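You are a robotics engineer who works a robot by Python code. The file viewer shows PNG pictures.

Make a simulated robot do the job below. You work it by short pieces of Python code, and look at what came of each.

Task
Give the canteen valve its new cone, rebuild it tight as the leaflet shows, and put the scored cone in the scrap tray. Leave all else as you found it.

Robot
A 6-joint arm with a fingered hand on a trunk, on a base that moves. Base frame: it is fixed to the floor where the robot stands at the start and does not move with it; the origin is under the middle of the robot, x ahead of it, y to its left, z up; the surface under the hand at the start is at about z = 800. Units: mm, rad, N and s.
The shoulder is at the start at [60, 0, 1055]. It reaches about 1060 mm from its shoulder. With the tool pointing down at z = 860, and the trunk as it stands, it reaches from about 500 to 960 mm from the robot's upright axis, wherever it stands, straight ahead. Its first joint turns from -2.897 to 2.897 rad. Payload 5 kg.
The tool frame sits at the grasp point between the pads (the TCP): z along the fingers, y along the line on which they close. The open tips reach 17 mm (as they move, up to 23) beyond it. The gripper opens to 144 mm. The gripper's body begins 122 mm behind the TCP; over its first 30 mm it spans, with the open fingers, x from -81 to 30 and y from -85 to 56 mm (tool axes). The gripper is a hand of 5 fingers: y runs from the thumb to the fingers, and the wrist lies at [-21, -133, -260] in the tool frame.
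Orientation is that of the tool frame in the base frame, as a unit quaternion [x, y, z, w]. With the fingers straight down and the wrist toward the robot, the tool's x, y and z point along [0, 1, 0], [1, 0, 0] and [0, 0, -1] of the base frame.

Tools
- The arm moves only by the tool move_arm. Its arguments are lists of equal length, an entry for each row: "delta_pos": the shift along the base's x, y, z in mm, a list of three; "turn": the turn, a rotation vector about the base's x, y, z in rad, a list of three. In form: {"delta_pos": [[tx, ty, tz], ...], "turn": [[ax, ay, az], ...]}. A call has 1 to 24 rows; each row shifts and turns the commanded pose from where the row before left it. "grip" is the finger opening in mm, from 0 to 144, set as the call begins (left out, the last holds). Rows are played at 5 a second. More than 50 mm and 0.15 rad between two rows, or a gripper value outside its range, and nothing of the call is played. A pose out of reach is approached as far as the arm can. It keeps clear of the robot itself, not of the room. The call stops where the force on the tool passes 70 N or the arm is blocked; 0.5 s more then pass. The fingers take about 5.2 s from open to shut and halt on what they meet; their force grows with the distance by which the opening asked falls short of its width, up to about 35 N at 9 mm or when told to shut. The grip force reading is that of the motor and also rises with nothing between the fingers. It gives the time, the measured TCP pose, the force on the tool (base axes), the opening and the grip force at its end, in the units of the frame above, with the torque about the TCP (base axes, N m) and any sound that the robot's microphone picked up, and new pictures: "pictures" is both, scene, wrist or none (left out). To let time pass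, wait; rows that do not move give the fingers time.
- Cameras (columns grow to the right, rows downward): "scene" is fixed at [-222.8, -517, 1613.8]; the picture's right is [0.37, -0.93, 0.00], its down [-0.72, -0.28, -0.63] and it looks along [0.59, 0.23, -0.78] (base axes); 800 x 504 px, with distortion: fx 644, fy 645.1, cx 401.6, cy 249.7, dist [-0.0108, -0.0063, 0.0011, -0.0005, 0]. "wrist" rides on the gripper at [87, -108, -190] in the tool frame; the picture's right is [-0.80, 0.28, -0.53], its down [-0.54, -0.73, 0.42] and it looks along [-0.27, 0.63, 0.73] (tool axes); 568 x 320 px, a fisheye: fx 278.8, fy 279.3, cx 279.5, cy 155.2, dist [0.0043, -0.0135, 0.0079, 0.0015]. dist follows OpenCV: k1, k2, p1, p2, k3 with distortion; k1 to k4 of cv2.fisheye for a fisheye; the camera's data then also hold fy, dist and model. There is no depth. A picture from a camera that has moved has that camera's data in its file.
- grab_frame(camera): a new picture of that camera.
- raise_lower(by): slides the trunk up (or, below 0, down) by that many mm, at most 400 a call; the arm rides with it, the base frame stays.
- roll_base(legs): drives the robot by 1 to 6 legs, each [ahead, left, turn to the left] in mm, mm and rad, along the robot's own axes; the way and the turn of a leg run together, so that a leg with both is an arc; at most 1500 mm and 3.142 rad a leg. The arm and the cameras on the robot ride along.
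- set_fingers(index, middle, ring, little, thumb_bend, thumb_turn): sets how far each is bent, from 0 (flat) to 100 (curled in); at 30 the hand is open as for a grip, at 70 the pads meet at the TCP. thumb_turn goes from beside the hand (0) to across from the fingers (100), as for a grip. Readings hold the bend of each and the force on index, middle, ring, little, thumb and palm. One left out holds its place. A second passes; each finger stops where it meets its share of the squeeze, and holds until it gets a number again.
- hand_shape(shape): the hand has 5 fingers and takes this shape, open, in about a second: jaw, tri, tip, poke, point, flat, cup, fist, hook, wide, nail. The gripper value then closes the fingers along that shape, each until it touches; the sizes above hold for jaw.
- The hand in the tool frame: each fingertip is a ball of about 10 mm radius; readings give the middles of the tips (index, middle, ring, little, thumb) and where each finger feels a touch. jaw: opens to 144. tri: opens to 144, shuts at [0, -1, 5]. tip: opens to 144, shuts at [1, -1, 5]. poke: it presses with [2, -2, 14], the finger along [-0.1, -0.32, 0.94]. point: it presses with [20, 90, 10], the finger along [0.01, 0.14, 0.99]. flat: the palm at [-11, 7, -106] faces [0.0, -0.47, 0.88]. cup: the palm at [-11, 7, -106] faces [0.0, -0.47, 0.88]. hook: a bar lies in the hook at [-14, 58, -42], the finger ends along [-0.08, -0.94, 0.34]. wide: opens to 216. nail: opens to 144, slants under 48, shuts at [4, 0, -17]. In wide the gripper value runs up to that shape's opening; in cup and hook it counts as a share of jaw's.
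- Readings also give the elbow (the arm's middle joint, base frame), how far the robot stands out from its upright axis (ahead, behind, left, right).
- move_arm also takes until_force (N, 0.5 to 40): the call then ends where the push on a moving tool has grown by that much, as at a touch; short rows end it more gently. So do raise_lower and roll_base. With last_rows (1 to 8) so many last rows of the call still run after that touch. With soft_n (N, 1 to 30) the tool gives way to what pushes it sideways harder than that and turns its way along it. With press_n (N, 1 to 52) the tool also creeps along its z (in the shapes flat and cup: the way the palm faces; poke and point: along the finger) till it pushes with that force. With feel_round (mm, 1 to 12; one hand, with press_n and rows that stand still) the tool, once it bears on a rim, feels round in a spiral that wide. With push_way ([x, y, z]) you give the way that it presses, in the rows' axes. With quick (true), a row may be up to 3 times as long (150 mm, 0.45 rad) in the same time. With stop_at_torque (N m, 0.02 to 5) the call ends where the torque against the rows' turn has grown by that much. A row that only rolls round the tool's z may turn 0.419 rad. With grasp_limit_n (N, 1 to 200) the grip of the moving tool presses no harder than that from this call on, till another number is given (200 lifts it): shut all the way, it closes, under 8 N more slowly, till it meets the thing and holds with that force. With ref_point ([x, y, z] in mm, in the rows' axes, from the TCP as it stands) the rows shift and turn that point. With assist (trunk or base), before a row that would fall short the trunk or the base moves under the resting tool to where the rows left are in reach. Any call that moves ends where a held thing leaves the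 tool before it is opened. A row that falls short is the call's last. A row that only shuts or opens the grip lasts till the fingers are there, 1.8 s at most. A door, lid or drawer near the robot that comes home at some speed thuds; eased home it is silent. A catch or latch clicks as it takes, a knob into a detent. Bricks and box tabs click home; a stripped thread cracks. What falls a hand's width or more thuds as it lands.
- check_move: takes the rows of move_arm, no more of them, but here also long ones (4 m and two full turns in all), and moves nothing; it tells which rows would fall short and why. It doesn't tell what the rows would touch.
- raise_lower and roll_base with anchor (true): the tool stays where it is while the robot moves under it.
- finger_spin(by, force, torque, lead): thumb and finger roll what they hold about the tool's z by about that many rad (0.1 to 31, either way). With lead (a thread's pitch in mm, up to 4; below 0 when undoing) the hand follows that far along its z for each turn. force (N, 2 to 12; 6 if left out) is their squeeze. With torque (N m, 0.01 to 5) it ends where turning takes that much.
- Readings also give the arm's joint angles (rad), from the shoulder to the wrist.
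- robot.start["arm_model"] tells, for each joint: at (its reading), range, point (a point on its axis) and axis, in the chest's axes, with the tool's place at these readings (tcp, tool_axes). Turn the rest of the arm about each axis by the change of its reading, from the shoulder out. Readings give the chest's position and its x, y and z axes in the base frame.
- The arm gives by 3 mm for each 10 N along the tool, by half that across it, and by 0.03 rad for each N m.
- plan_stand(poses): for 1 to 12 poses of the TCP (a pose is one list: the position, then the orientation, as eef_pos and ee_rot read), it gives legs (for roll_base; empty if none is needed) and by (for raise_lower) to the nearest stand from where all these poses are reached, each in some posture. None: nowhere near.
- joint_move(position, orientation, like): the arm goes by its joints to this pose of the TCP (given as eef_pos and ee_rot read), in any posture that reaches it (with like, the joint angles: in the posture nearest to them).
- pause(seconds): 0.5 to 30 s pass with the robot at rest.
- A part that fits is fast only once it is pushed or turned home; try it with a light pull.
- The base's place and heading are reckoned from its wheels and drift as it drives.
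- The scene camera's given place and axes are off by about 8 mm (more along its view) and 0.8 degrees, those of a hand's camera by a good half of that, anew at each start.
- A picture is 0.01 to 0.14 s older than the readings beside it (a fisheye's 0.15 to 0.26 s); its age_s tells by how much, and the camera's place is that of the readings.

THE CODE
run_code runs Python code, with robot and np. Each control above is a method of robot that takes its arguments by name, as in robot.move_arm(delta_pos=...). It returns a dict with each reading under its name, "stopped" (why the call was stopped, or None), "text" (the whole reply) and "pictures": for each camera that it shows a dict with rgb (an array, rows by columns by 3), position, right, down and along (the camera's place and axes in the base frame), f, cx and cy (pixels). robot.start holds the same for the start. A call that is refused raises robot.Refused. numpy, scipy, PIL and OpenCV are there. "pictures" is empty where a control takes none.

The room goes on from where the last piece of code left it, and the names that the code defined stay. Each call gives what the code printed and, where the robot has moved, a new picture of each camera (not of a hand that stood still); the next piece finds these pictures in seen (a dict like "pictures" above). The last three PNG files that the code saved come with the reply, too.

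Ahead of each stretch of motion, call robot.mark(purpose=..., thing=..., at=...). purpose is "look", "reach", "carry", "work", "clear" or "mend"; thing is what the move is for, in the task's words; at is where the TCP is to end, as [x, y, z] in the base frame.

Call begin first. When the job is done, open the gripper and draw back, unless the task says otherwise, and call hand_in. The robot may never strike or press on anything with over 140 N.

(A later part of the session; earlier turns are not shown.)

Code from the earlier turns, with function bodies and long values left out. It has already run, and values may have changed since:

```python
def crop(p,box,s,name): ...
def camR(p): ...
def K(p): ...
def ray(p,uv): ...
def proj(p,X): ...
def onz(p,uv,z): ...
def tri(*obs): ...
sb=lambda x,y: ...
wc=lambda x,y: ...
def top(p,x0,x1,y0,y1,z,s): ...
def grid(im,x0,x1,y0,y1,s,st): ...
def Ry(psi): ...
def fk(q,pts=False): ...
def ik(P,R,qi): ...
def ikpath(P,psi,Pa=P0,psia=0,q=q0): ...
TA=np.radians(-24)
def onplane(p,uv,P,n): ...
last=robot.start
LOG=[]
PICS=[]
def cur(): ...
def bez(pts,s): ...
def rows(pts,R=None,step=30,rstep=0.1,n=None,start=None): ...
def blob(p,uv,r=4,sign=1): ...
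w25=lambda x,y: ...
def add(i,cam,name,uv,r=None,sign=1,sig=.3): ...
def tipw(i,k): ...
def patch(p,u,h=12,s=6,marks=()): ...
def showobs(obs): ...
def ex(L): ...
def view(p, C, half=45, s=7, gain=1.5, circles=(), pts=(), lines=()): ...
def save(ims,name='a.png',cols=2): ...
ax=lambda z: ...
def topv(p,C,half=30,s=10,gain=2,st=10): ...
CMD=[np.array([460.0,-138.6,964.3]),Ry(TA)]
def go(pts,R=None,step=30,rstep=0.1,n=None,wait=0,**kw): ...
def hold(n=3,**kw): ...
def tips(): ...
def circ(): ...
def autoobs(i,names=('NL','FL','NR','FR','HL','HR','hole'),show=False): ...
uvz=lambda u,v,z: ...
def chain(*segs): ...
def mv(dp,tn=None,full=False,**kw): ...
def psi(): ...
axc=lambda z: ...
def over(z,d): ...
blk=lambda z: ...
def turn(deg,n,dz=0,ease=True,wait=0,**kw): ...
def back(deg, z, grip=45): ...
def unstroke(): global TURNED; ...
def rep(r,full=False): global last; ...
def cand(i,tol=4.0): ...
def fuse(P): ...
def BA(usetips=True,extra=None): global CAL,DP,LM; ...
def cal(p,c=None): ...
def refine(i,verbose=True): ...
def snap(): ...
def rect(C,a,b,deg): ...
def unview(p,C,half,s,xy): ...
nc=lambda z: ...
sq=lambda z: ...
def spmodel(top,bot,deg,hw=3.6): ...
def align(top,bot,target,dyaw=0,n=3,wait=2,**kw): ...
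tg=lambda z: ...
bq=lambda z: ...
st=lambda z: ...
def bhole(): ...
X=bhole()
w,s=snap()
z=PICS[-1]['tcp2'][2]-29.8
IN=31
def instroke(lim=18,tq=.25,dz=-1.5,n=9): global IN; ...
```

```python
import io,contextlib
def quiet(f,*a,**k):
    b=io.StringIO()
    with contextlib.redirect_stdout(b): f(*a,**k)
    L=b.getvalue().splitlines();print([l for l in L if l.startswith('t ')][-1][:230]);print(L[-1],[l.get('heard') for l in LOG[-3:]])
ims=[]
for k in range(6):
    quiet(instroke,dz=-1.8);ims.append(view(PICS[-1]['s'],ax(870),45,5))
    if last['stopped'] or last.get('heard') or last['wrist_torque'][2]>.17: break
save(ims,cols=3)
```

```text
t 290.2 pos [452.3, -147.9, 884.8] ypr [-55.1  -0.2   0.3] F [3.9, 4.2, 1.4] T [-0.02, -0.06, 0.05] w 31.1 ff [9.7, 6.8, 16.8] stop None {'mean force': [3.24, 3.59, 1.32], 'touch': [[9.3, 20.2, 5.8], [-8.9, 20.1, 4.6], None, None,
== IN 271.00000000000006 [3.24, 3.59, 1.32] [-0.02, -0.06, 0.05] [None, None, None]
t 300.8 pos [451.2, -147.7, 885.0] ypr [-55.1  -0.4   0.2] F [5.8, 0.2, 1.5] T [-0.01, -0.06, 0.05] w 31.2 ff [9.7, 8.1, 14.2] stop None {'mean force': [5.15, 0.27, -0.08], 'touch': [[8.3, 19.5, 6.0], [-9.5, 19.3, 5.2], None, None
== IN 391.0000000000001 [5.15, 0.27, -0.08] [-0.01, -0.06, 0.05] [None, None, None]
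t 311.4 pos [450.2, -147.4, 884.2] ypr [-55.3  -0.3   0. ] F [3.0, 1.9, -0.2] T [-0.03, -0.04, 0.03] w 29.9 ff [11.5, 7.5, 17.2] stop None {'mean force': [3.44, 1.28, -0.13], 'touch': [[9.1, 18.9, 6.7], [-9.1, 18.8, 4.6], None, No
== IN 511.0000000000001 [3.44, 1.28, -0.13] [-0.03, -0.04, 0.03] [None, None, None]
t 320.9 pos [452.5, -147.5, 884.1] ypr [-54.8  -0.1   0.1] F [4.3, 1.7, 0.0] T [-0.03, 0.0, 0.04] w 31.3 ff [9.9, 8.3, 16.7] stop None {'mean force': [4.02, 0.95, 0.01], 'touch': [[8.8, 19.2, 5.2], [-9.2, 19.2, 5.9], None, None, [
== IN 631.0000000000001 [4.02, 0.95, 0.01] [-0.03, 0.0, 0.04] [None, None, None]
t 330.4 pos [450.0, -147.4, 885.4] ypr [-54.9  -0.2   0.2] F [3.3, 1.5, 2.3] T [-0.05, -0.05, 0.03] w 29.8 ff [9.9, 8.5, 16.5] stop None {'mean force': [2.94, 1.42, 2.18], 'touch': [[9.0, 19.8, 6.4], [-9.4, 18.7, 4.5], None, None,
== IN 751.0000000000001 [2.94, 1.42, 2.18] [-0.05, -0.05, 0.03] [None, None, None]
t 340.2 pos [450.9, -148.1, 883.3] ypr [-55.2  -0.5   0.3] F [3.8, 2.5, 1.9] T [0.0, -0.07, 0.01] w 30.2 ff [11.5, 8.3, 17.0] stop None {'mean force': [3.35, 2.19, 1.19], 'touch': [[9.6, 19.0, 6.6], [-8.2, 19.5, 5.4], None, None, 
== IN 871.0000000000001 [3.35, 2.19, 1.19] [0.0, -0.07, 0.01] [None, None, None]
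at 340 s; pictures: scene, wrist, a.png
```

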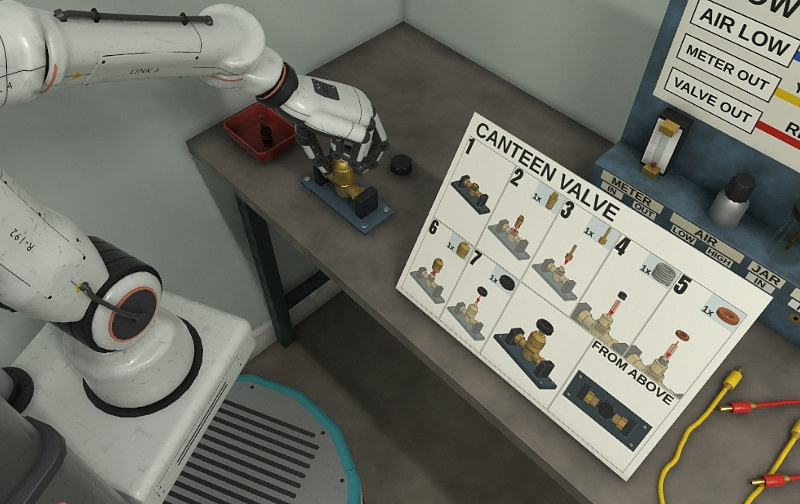

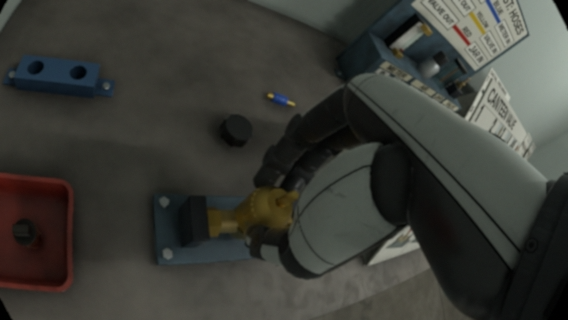

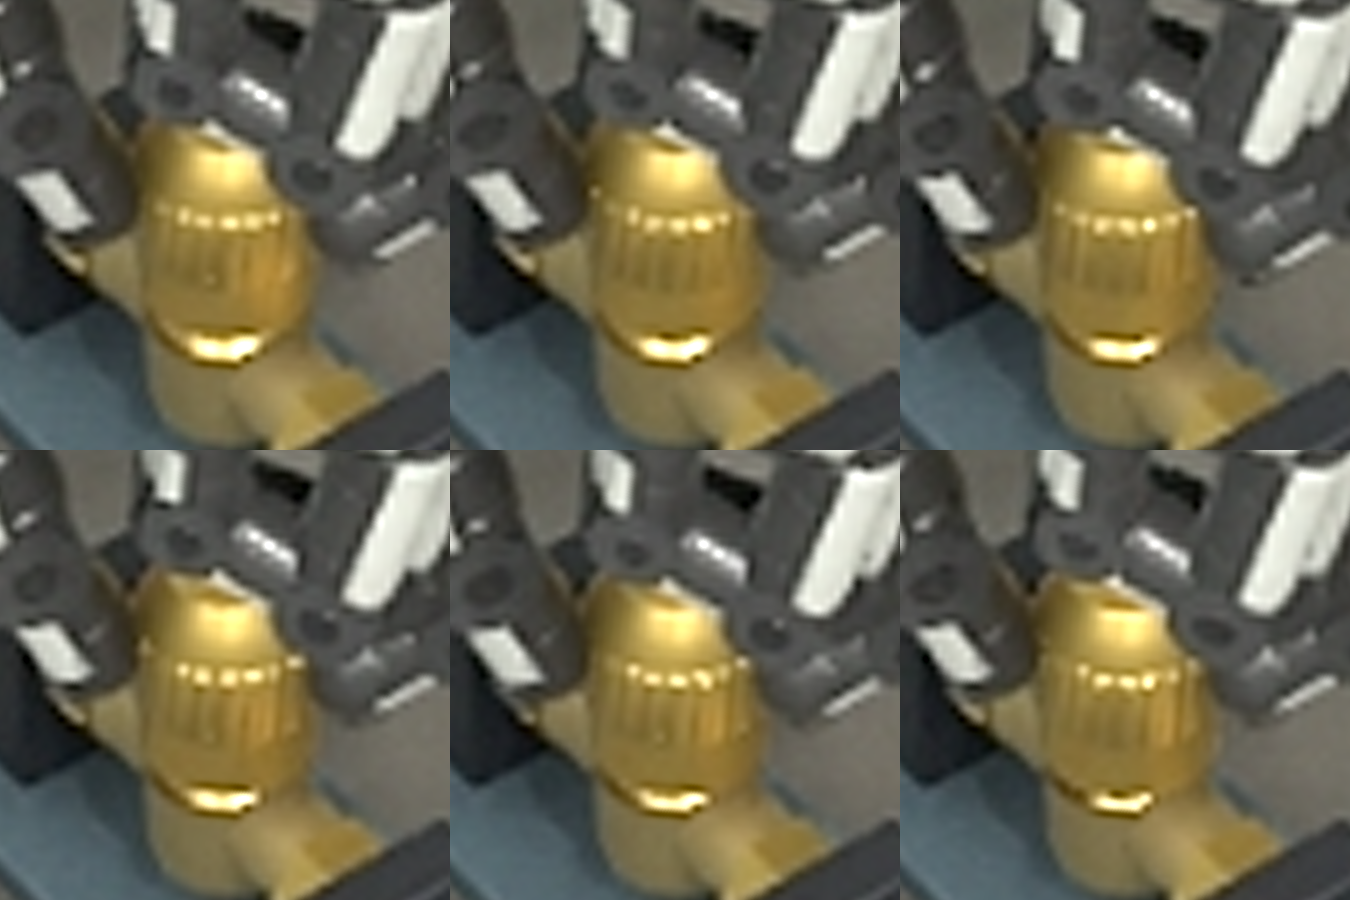

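```python
AXC=np.array([453.0,-149.5]);ims=[]
for k in range(4):
    quiet(instroke,dz=-1.6,n=9 if k<3 else 11);ims.append(view(PICS[-1]['s'],ax(870),45,5))
    if last['stopped'] or last.get('heard') or last['wrist_torque'][2]>.17: break
save(ims+[view(PICS[i]['s'],ax(870),45,5) for i in (16,13)],cols=3)
```

```text
t 350.2 pos [451.0, -148.6, 883.1] ypr [-54.7  -0.1   0.1] F [3.3, 1.2, -0.3] T [0.05, 0.04, 0.03] w 31.3 ff [8.4, 8.0, 15.2] stop None {'mean force': [2.34, 1.39, 0.16], 'touch': [[9.1, 18.7, 5.6], [-8.9, 18.7, 6.2], None, None, 
== IN 991.0000000000001 [2.34, 1.39, 0.16] [0.05, 0.04, 0.03] [None, None, None]
t 359.8 pos [451.3, -147.3, 883.4] ypr [-55.   -0.1   0.1] F [1.9, 5.7, -1.0] T [0.01, 0.01, 0.04] w 29.2 ff [9.5, 6.8, 18.5] stop None {'mean force': [0.77, 4.78, 0.56], 'touch': [[8.4, 20.2, 6.1], [-9.1, 19.9, 4.5], None, None, 
== IN 1111.0000000000002 [0.77, 4.78, 0.56] [0.01, 0.01, 0.04] [None, None, None]
t 369.6 pos [451.5, -149.1, 883.0] ypr [-54.8  -0.4   0. ] F [-0.1, 1.9, 0.1] T [0.01, -0.03, -0.02] w 30.9 ff [9.1, 7.7, 16.9] stop None {'mean force': [-0.93, 1.85, 0.06], 'touch': [[8.8, 20.0, 6.5], [-8.9, 18.6, 5.0], None, Non
== IN 1231.0000000000002 [-0.93, 1.85, 0.06] [0.01, -0.03, -0.02] [None, None, None]
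t 380.0 pos [450.7, -148.1, 882.3] ypr [-55.   -0.1   0.2] F [0.6, 0.1, 0.8] T [-0.02, 0.01, 0.05] w 31.0 ff [9.5, 7.3, 14.2] stop None {'mean force': [0.84, 0.34, 0.71], 'touch': [[8.5, 20.5, 7.1], [-9.3, 19.5, 5.9], None, None, 
== IN 1351.0000000000002 [0.84, 0.34, 0.71] [-0.02, 0.01, 0.05] [None, None, None]
at 380 s; pictures: scene, wrist, a.png
```

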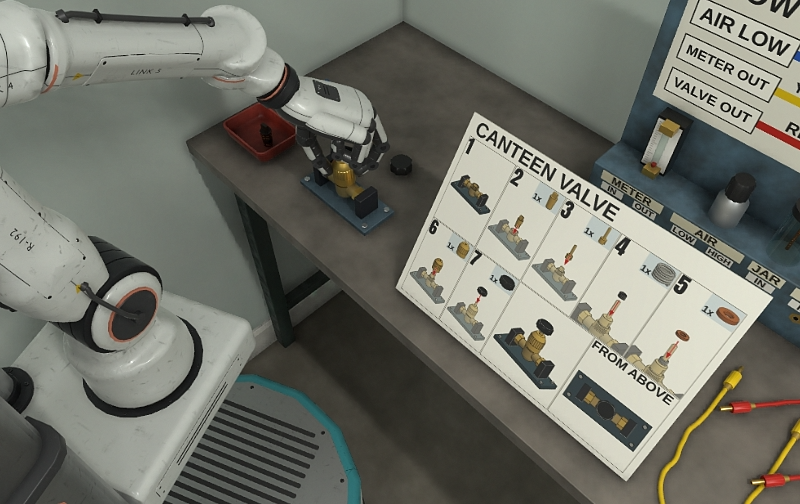

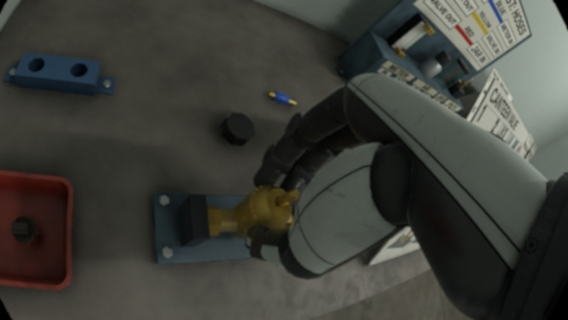

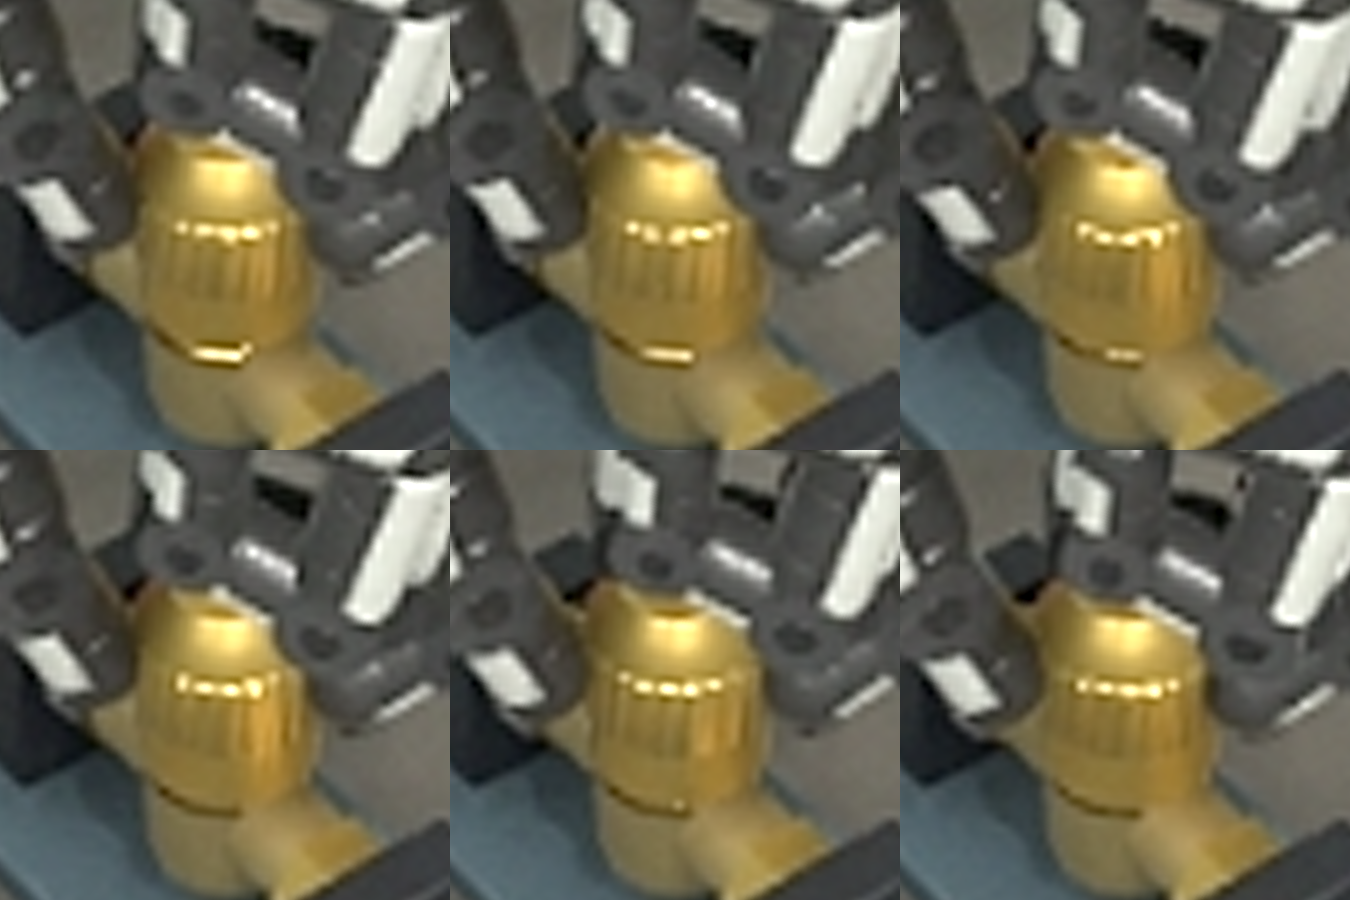

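```python
back(65,881)
hold(9,grip=0,grasp_limit_n=200)
turn(-120,20,-1.2,ease=False,stop_at_torque=.3);print('IN',IN+65-psi())
hold(3);circ();w,s=snap()
save([view(p,ax(870),45,7) for p in (s,PICS[7]['s'])])
```

```text
t 384.4 pos [451.9, -152.3, 883.9] ypr [65.2  0.1 -0.1] F [-0.2, -0.4, -0.1] T [0.01, 0.03, 0.01] w 45.5 ff [0.0, 0.0, 0.0] stop None {}
   cmd [ 452.3 -151.8  881. ] 65.0
t 387.3 pos [451.4, -152.4, 883.4] ypr [65.2  0.   0. ] F [-0.2, -0.6, 0.1] T [0.04, -0.04, 0.02] w 32.6 ff [9.1, 10.7, 21.2] stop None {'mean force': [0.04, -0.44, 0.22], 'touch': [[7.9, 21.3, 4.3], [-8.5, 20.2, 5.0], None, None, [-0.1, -15.1, 4.0]]}
   cmd [ 452.3 -151.8  881. ] 65.0
t 391.6 pos [451.1, -146.0, 882.7] ypr [-37.4  -0.4   0.3] F [-3.2, 1.2, 0.9] T [-0.02, 0.03, 0.3] w 29.7 ff [16.8, 16.6, 34.6] stop stopped in row 18: the torque grew by the amount asked; the commanded pose is now the measured one {'touch': [[8.9, 19.8, 4.6], [-10.2, 20.9, 4.7], None, None, [-3.5, -14.5, 3.3]]}
   cmd [ 450.9 -148.3  880. ] -37.3
IN 1453.3000000000002
t 392.3 pos [451.1, -146.2, 882.7] ypr [-37.2  -0.4   0.2] F [-3.9, -1.1, 0.8] T [-0.02, 0.03, 0.47] w 29.7 ff [18.6, 16.2, 35.2] stop None {'mean force': [-4.17, 0.99, 1.03], 'touch': [[7.7, 20.8, 5.0], [-10.1, 21.8, 5.3], None, None, [-2.9, -16.3, 2.9]]}
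   cmd [ 450.9 -148.3  880. ] -37.3
tips [[13.5, 25.9, 5.0], [-13.5, 27.7, 5.3], [-3.8, -22.8, 3.7]] circle [ 453.2 -149.7] 26.7
pic 74
pic 74 ['NL', 'FL', 'HL', 'HR', 'hole'] cost 1.1 tcp [ 451.5 -146.2  882.7] refined [ 450.8 -146.2  882.7]
at 392 s; pictures: scene, wrist, a.png
```

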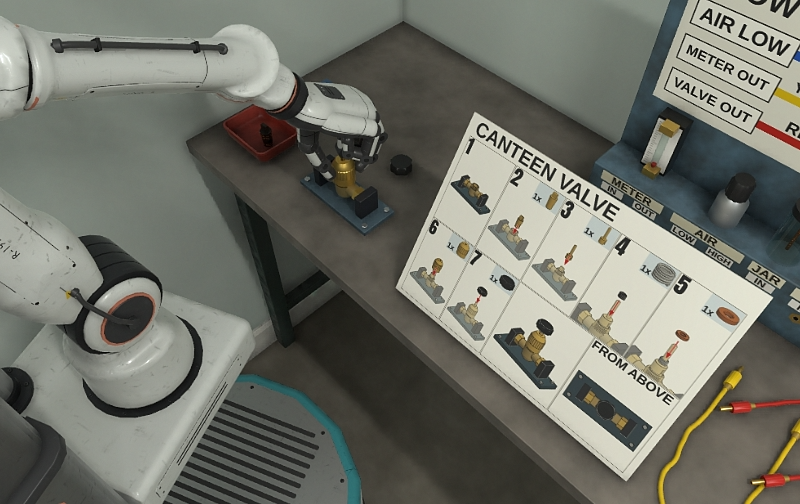

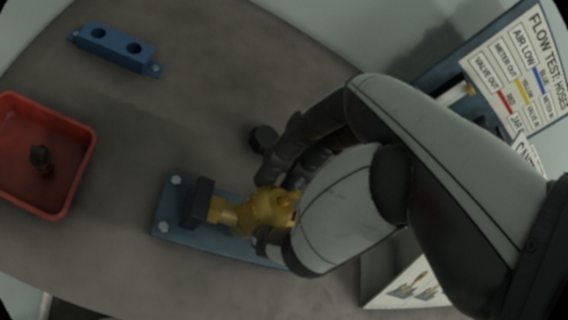

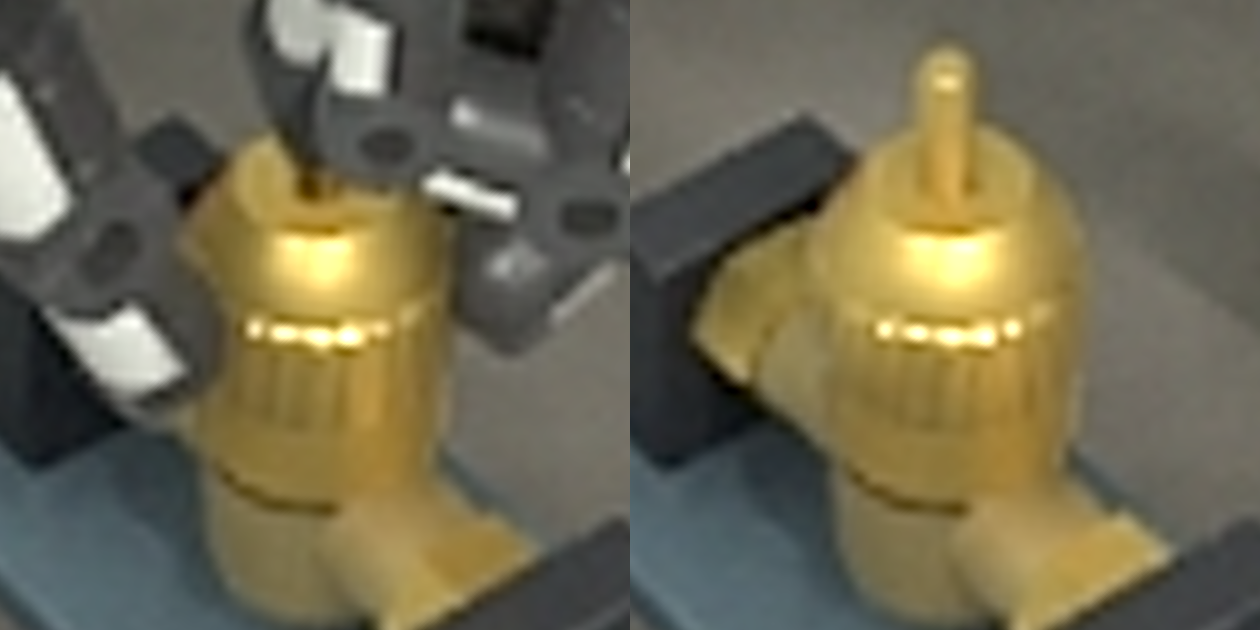

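```python
CMD[0]=np.array([451.1,-146.2,882.7]);CMD[1]=cur()[1];AXC=np.array([453.0,-148.5])
turn(-4,3,0,ease=False,wait=2);circ();w,s=snap()
save([view(p,ax(880),30,10) for p in (s,PICS[74]['s'],w,PICS[74]['w'])])
```

```text
t 393.5 pos [451.6, -145.6, 882.6] ypr [-40.2  -0.4   0.1] F [-2.9, 1.2, 0.5] T [-0.04, 0.04, 0.82] w 29.7 ff [21.2, 18.3, 36.8] stop None {'mean force': [-3.68, 0.72, 1.0], 'touch': [[7.6, 21.5, 5.1], [-10.6, 21.0, 5.7], None, None, [-1.8, -16.0, 3.1]]}
   cmd [ 451.3 -146.1  882.7] -41.2
tips [[13.3, 24.3, 5.2], [-11.9, 27.8, 5.9], [-3.8, -22.8, 3.7]] circle [ 452.6 -149.7] 26.2
pic 75
pic 75 ['NL', 'FL', 'HL', 'HR', 'hole'] cost 1.6 tcp [ 451.5 -144.5  882.5] refined [ 451.3 -145.3  882.8]
at 394 s; pictures: scene, wrist, a.png
```

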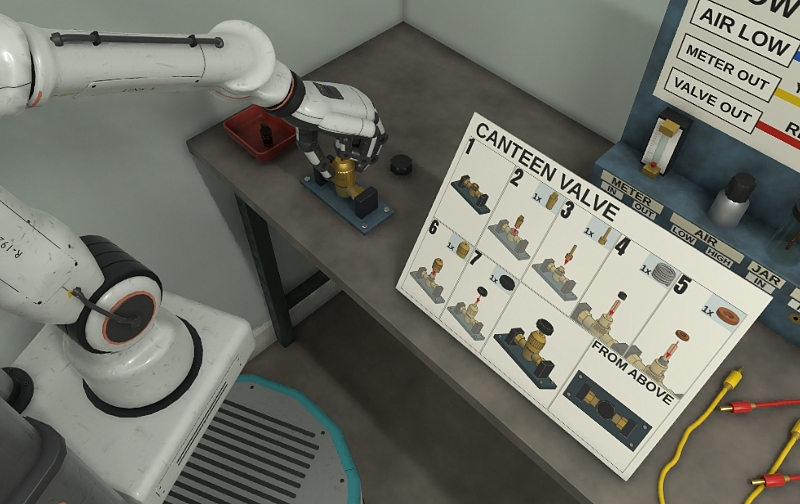

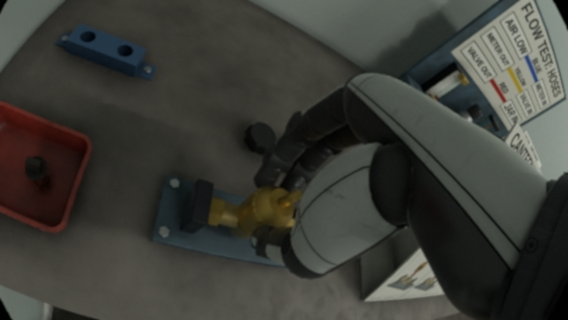

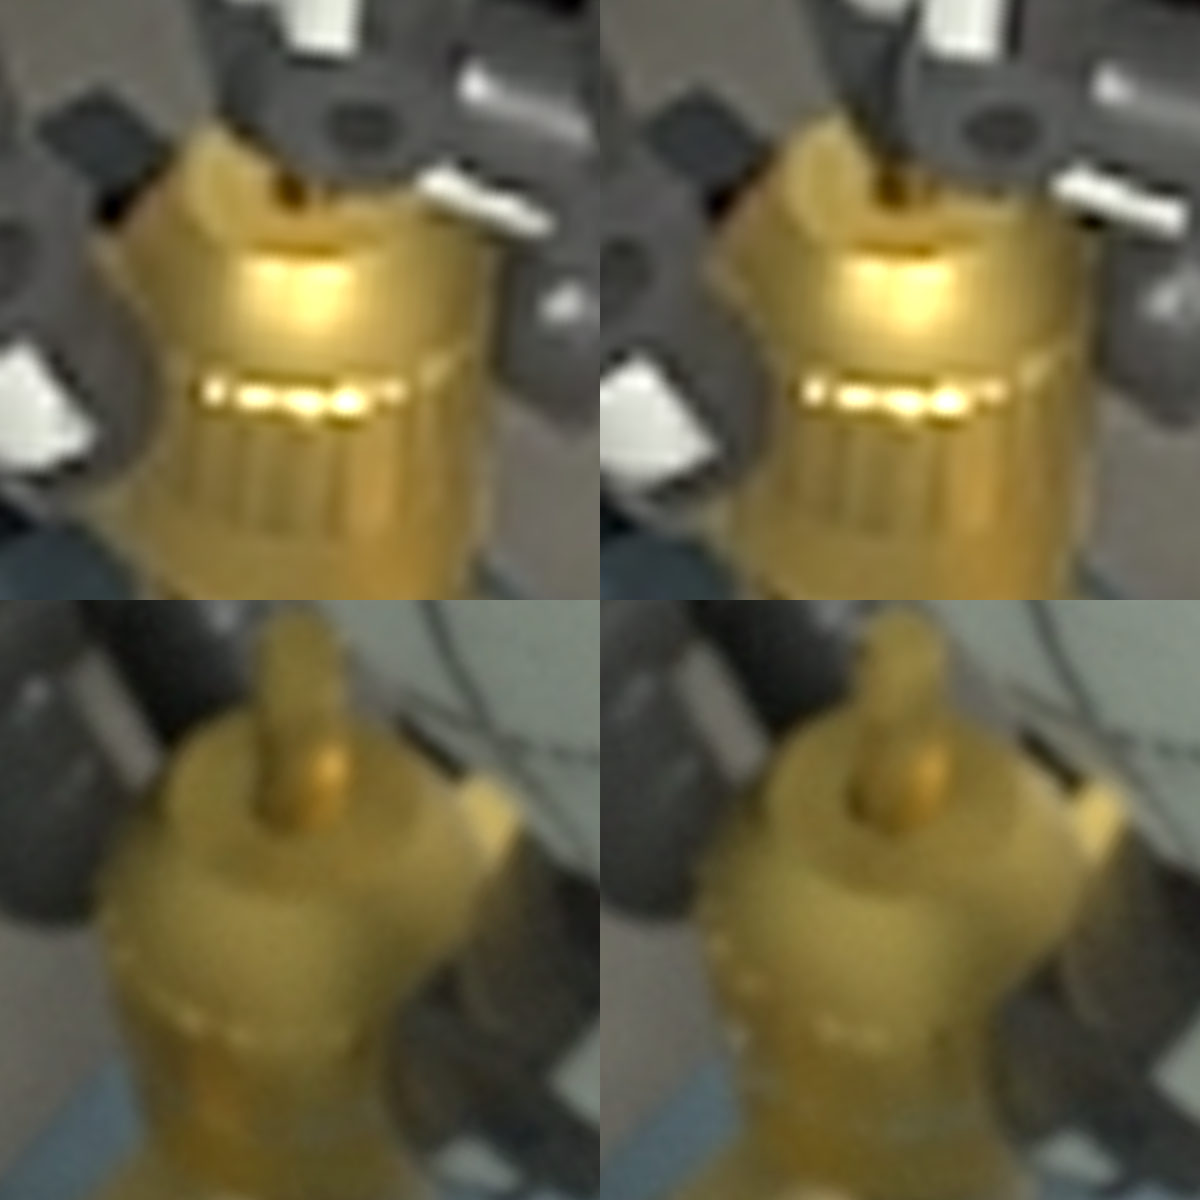

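```python
robot.mark(purpose='clear',thing='valve bonnet',at=(CMD[0]+[0,0,70]).tolist())
hold(4,grip=52);w,s=snap()
KQ=np.array([553.,-212.5]);kq=lambda z:np.r_[KQ,z]
save([view(p,kq(815),31.25,7,gain=2.4,circles=[(kq(822.5),18)])[:437,:437] for p in (PICS[9]['w'],PICS[73]['w'],PICS[30]['w'],PICS[12]['w'],s)]+[view(PICS[4]['w'],ax(919.5),31.25,7,gain=2.4,circles=[(ax(927),18)])[:437,:437]],cols=3)
```

```text
t 395.6 pos [451.4, -146.3, 882.7] ypr [-41.9  -0.2   0.3] F [-0.3, -0.5, -0.6] T [0.04, 0.03, 0.03] w 52.1 ff [0.0, 0.0, 0.0] stop None {'mean force': [-0.23, 0.24, 0.3]}
   cmd [ 451.3 -146.1  882.7] -41.2
pic 76
pic 76 ['NL', 'FL', 'HL', 'HR', 'hole'] cost 2.1 tcp [ 451.8 -146.3  882. ] refined [ 451.1 -146.3  882.4]
at 396 s; pictures: scene, wrist, a.png
```

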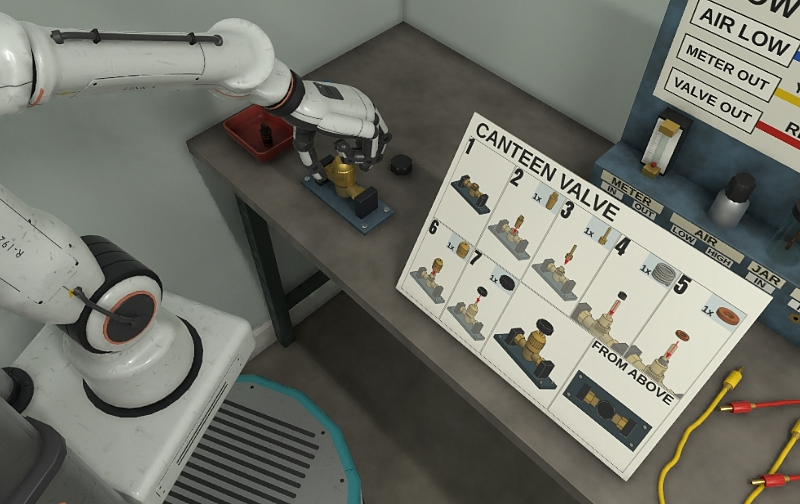

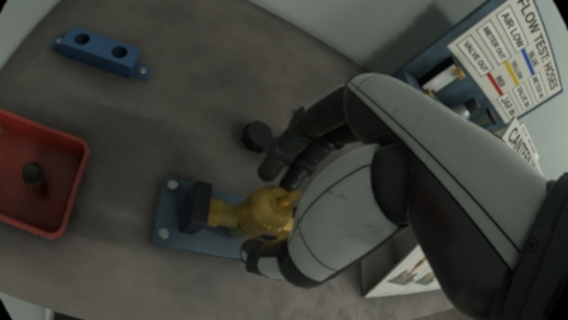

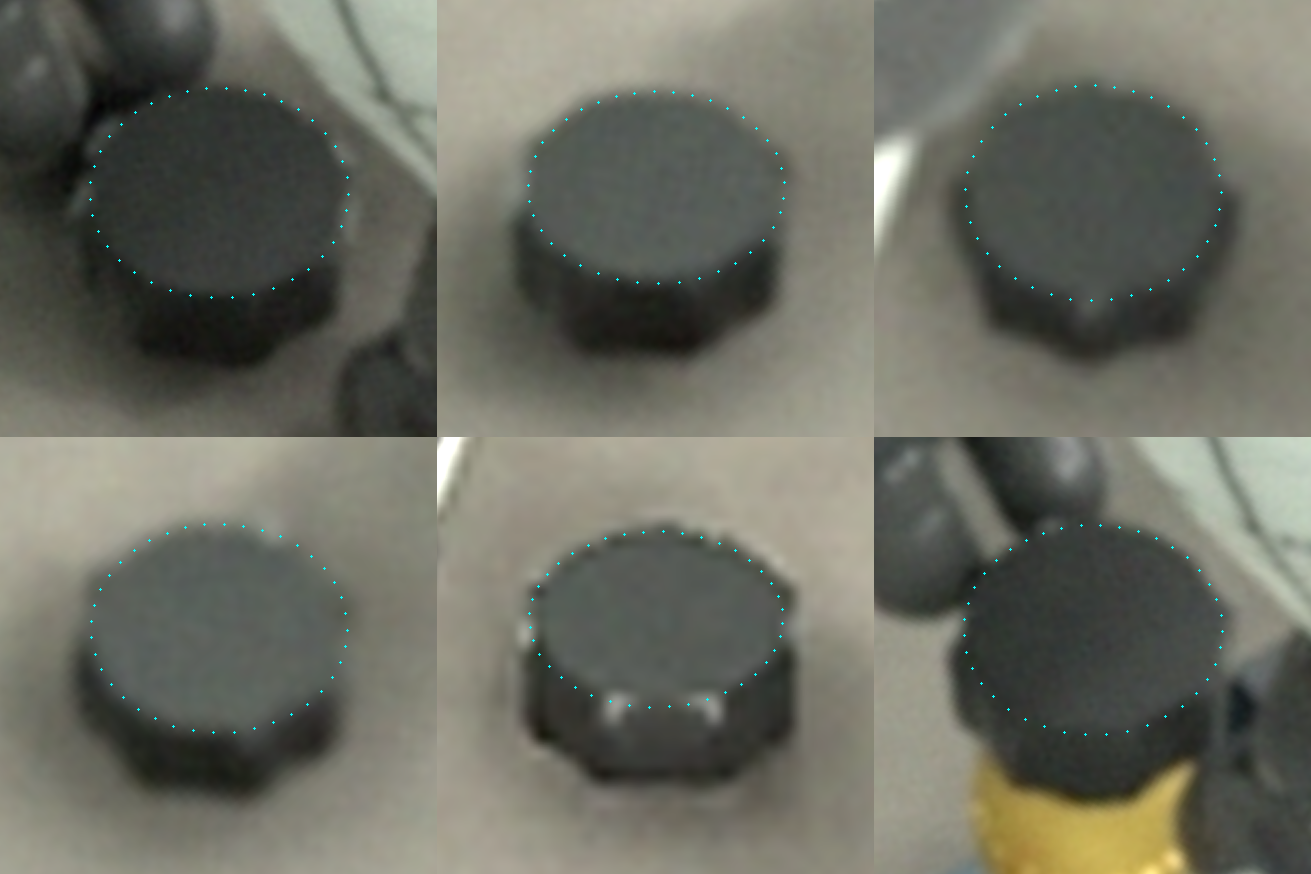

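```python
KQ=np.array([553.4,-212.5]);KOFF=np.array([.5,2.2,0])
CMD[0]=np.array([451.3,-146.3,882.5]);CMD[1]=PICS[-1]['Rt']
G=kq(820.8)-Ry(TA).apply(KOFF)
robot.mark(purpose='reach',thing='valve knob',at=G.tolist())
c=CMD[0].copy()
rw=rows([c+[0,0,135],G+[0,0,200],G+[0,0,14]],Ry(TA),30,start=(c+[0,0,40],CMD[1]))
dp=[[0,0,8],[0,0,15],[0,0,17]]+rw['delta_pos']+[[0,0,-8],[0,0,-4]]+[[0,0,0]]*3;print((np.cumsum(dp,0)+c).round().tolist())
mv(dp,[[0,0,0]]*3+rw['turn']+[[0,0,0]]*5)
w,s=snap()
save([view(p,kq(815),45,7,gain=2.2,circles=[(kq(822.7),18)],pts=list(tips())) for p in (w,s)]+[view(p,ax(895),45,7,circles=[(ax(918),4)]) for p in (s,PICS[7]['s'])])
```

```text
[[451.0, -146.0, 890.0], [451.0, -146.0, 906.0], [451.0, -146.0, 922.0], [452.0, -147.0, 933.0], [454.0, -148.0, 948.0], [461.0, -153.0, 966.0], [475.0, -162.0, 982.0], [496.0, -175.0, 986.0], [516.0, -189.0, 974.0], [530.0, -198.0, 953.0], [540.0, -205.0, 928.0], [546.0, -208.0, 903.0], [549.0, -211.0, 880.0], [550.0, -212.0, 861.0], [551.0, -212.0, 845.0], [551.0, -212.0, 835.0], [551.0, -212.0, 827.0], [551.0, -212.0, 823.0], [551.0, -212.0, 823.0], [551.0, -212.0, 823.0], [551.0, -212.0, 823.0]]
t 399.9 pos [549.9, -211.6, 822.8] ypr [-24.    0.3   0.2] F [0.1, -0.2, -0.2] T [0.0, -0.01, -0.01] w 52.1 ff [0.0, 0.1, 0.0] stop None {'mean force': [0.22, 0.26, -0.04]}
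   cmd [ 551.2 -212.1  822.8] -24.0
pic 77
pic 77 ['FL', 'HR', 'hole'] cost 2.7 tcp [ 550.2 -212.2  822.3] refined [ 550.5 -212.   822.4]
at 400 s; pictures: scene, wrist, a.png
```

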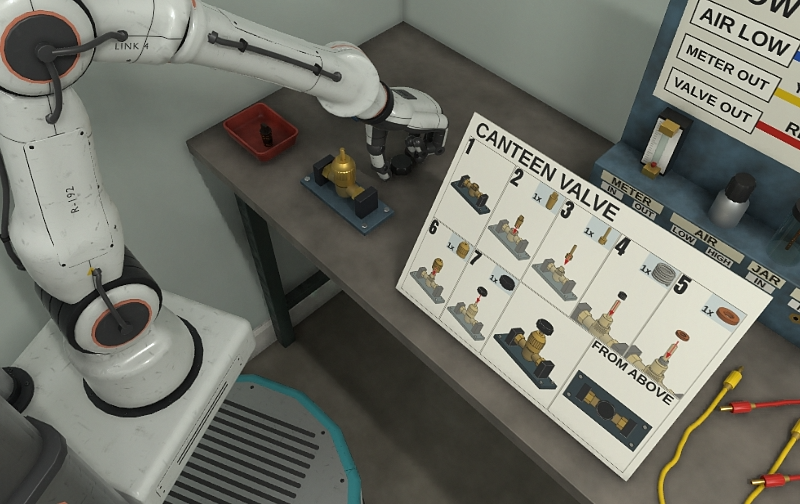

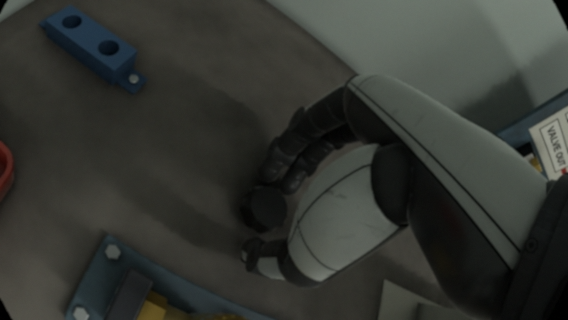

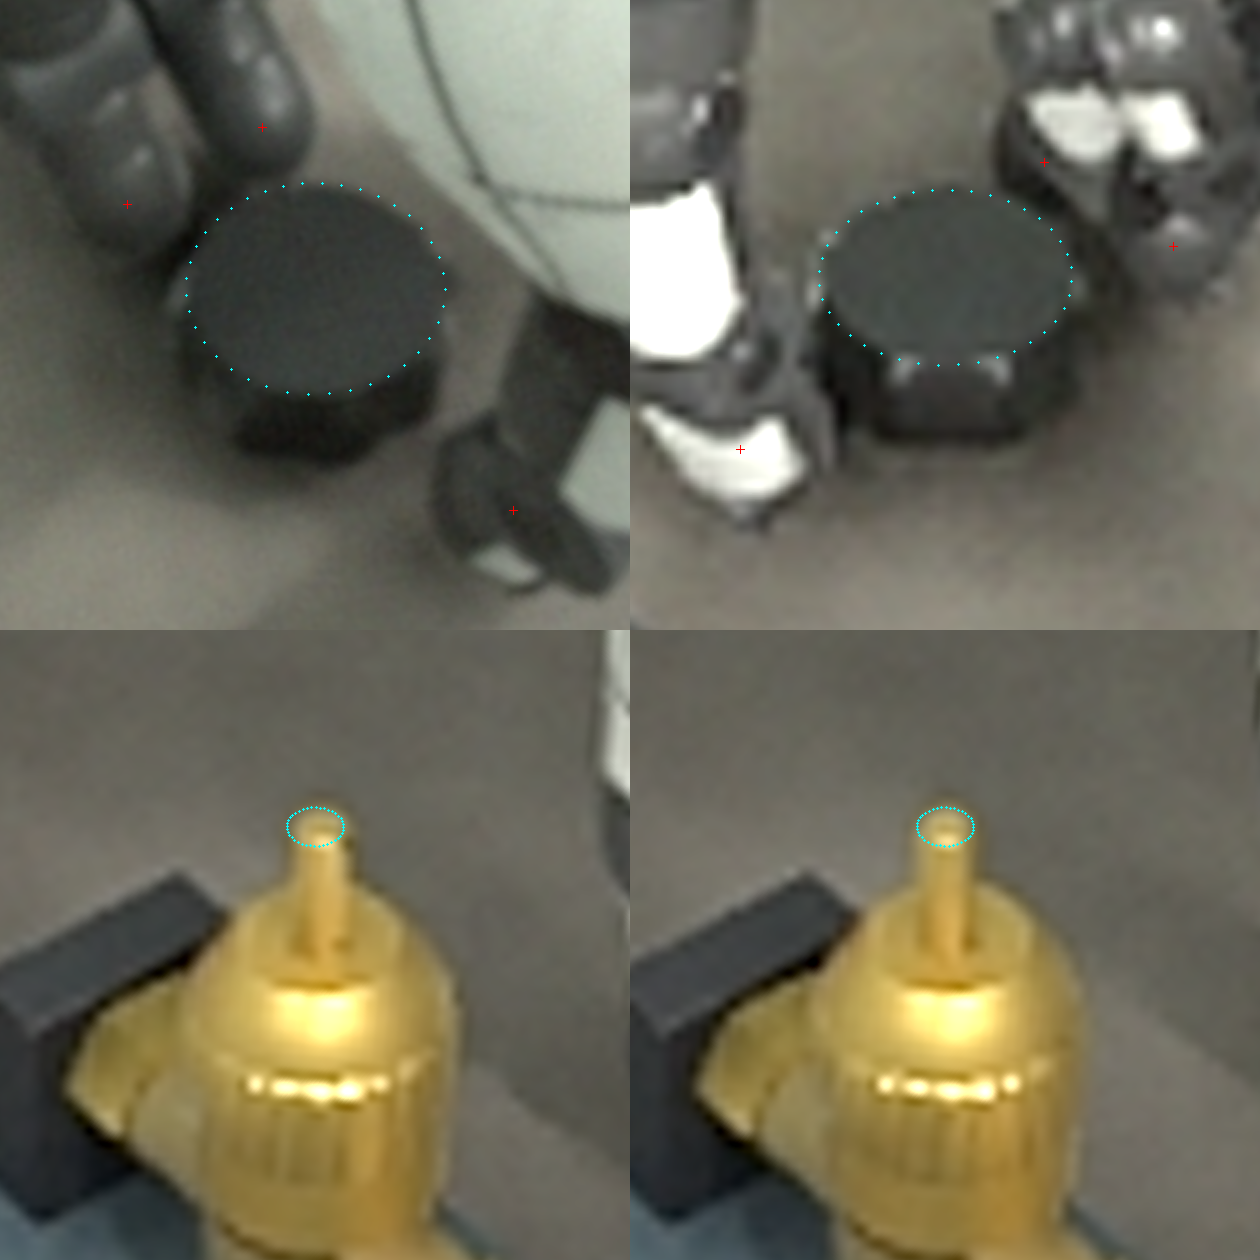

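```python
mv([[.4,0,-2]]+[[0,0,0]]*8,grip=0,grasp_limit_n=24);circ()
w,s=snap();KZ=PICS[-1]['tcp2'][2]-822.7;print(KZ)
ims=[view(p,kq(815),45,7,gain=2.2,circles=[(kq(822.7),18)]) for p in (w,s)]
ST=np.array([452.5,-150.4])
tc=last.get('touch')
if tc and tc[0] and tc[1] and tc[4]:
    G=st(945+KZ+1.5)-Ry(TA).apply(KOFF)+[.6,0,0]
    robot.mark(purpose='carry',thing='valve knob, onto the spindle',at=(G-[0,0,19]).tolist())
    c=CMD[0].copy()
    rw=rows([c+[0,0,200],G+[0,0,65],G],None,26,start=(c+[0,0,8],CMD[1]))
    dp=[[0,0,2],[0,0,6]]+rw['delta_pos']+[[0,0,0]]*3;print((np.cumsum(dp,0)+c).round()[5:-3].tolist())
    mv(dp);circ()
    w,s=snap();z=PICS[-1]['tcp2'][2]-KZ
    ims+=[view(p,ax(930),45,7,gain=2.2,circles=[(st(z),18)]) for p in (w,s)]
save(ims)
```

```text
t 401.9 pos [550.9, -213.2, 821.0] ypr [-24.    0.3   0.2] F [0.4, -0.3, -0.4] T [-0.02, -0.01, -0.01] w 31.3 ff [8.8, 7.5, 15.4] stop None {'mean force': [0.11, -0.08, 0.22], 'touch': [[8.0, 17.9, 5.7], [-7.9, 19.2, 6.4], None, None, [-1.0, -21.3, 4.4]]}
   cmd [ 551.6 -212.1  820.8] -24.0
tips [[11.6, 24.4, 5.5], [-12.2, 25.8, 6.9], [0.2, -29.2, 3.2]] circle [ 549.5 -214.5] 28.5
pic 78
pic 78 ['FL', 'HR', 'hole'] cost 1.6 tcp [ 551.9 -212.   820.2] refined [ 551.8 -211.7  820. ]
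-2.7087023629019313
[[548.0, -210.0, 888.0], [544.0, -207.0, 909.0], [538.0, -204.0, 932.0], [528.0, -198.0, 953.0], [515.0, -190.0, 972.0], [498.0, -179.0, 984.0], [480.0, -168.0, 986.0], [464.0, -158.0, 978.0], [455.0, -153.0, 965.0], [452.0, -150.0, 953.0], [451.0, -150.0, 944.0]]
t 405.8 pos [451.5, -150.7, 943.3] ypr [-24.    0.3   0.2] F [-0.2, 0.9, -0.1] T [0.02, 0.0, 0.02] w 31.1 ff [11.3, 10.1, 22.1] stop None {'mean force': [-0.06, 0.0, -0.76], 'touch': [[9.1, 17.8, 4.9], [-8.5, 18.1, 5.4], None, None, [-1.5, -21.3, 4.1]]}
   cmd [ 450.9 -150.   943.8] -24.0
tips [[13.1, 24.2, 6.2], [-13.1, 25.2, 4.5], [0.2, -29.2, 3.2]] circle [ 450.5 -151.3] 28.6
pic 79
pic 79 ['NL', 'HL', 'HR', 'hole', 'NR'] cost 1.3 tcp [ 451.  -149.9  943.4] refined [ 450.6 -150.1  943.6]
at 406 s; pictures: scene, wrist, a.png
```

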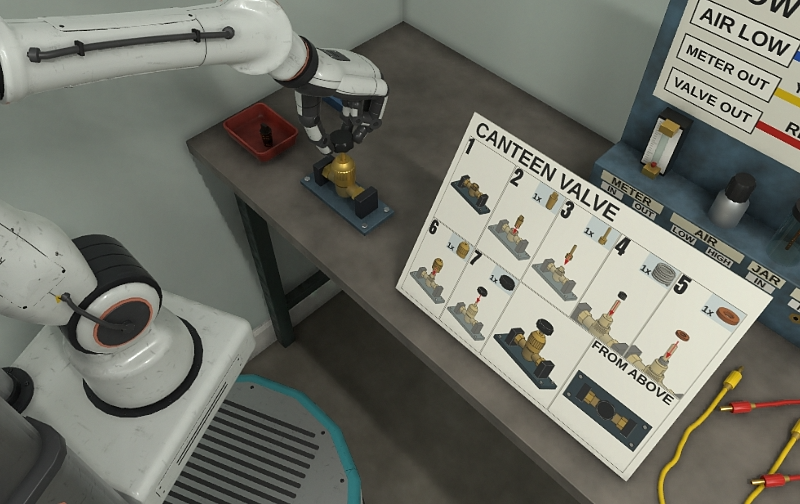

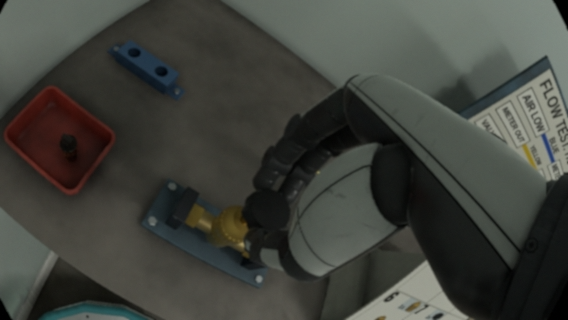

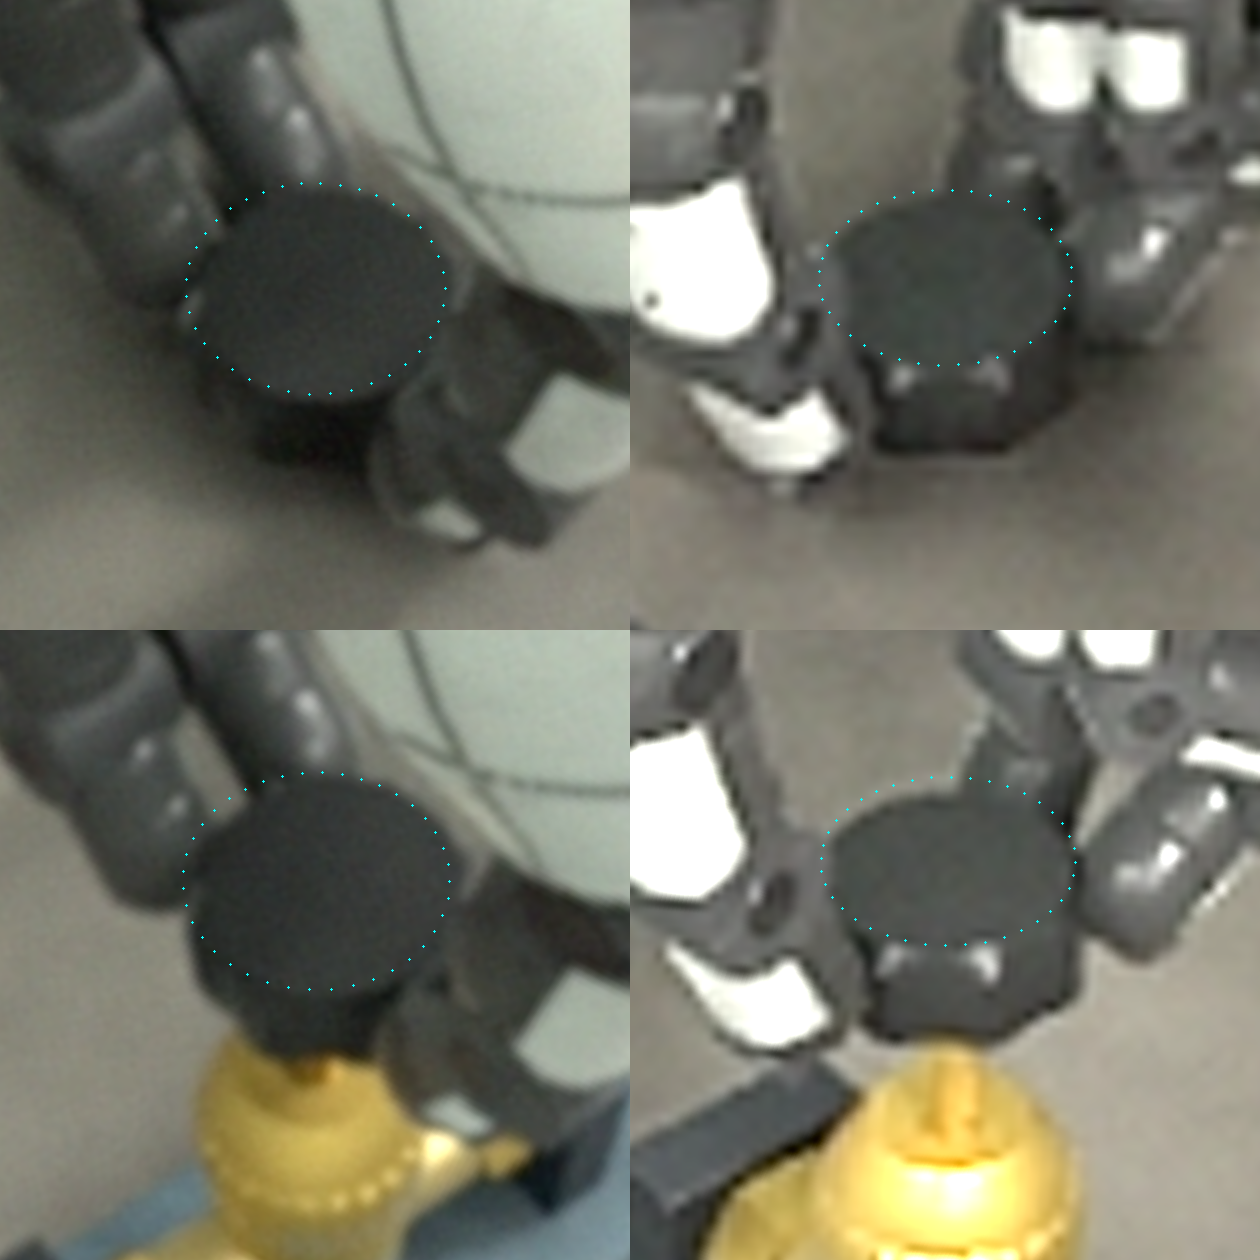

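```python
KC=np.array([451.1,-151.1,945.7])
def kmodel(C): return dict(circles=[(C,18)],pts=[C+[20*np.cos(a),20*np.sin(a),-15] for a in np.radians(np.arange(0,360,45)-1)])
K0=ax(926.6)
save([view(p,C-[0,0,8],30,10.5,gain=2.6,**kmodel(C)) for p,C in ((PICS[79]['w'],KC),(PICS[79]['s'],KC),(PICS[5]['w'],K0),(PICS[5]['s'],K0))])
```

```text
at 406 s; pictures: a.png
```

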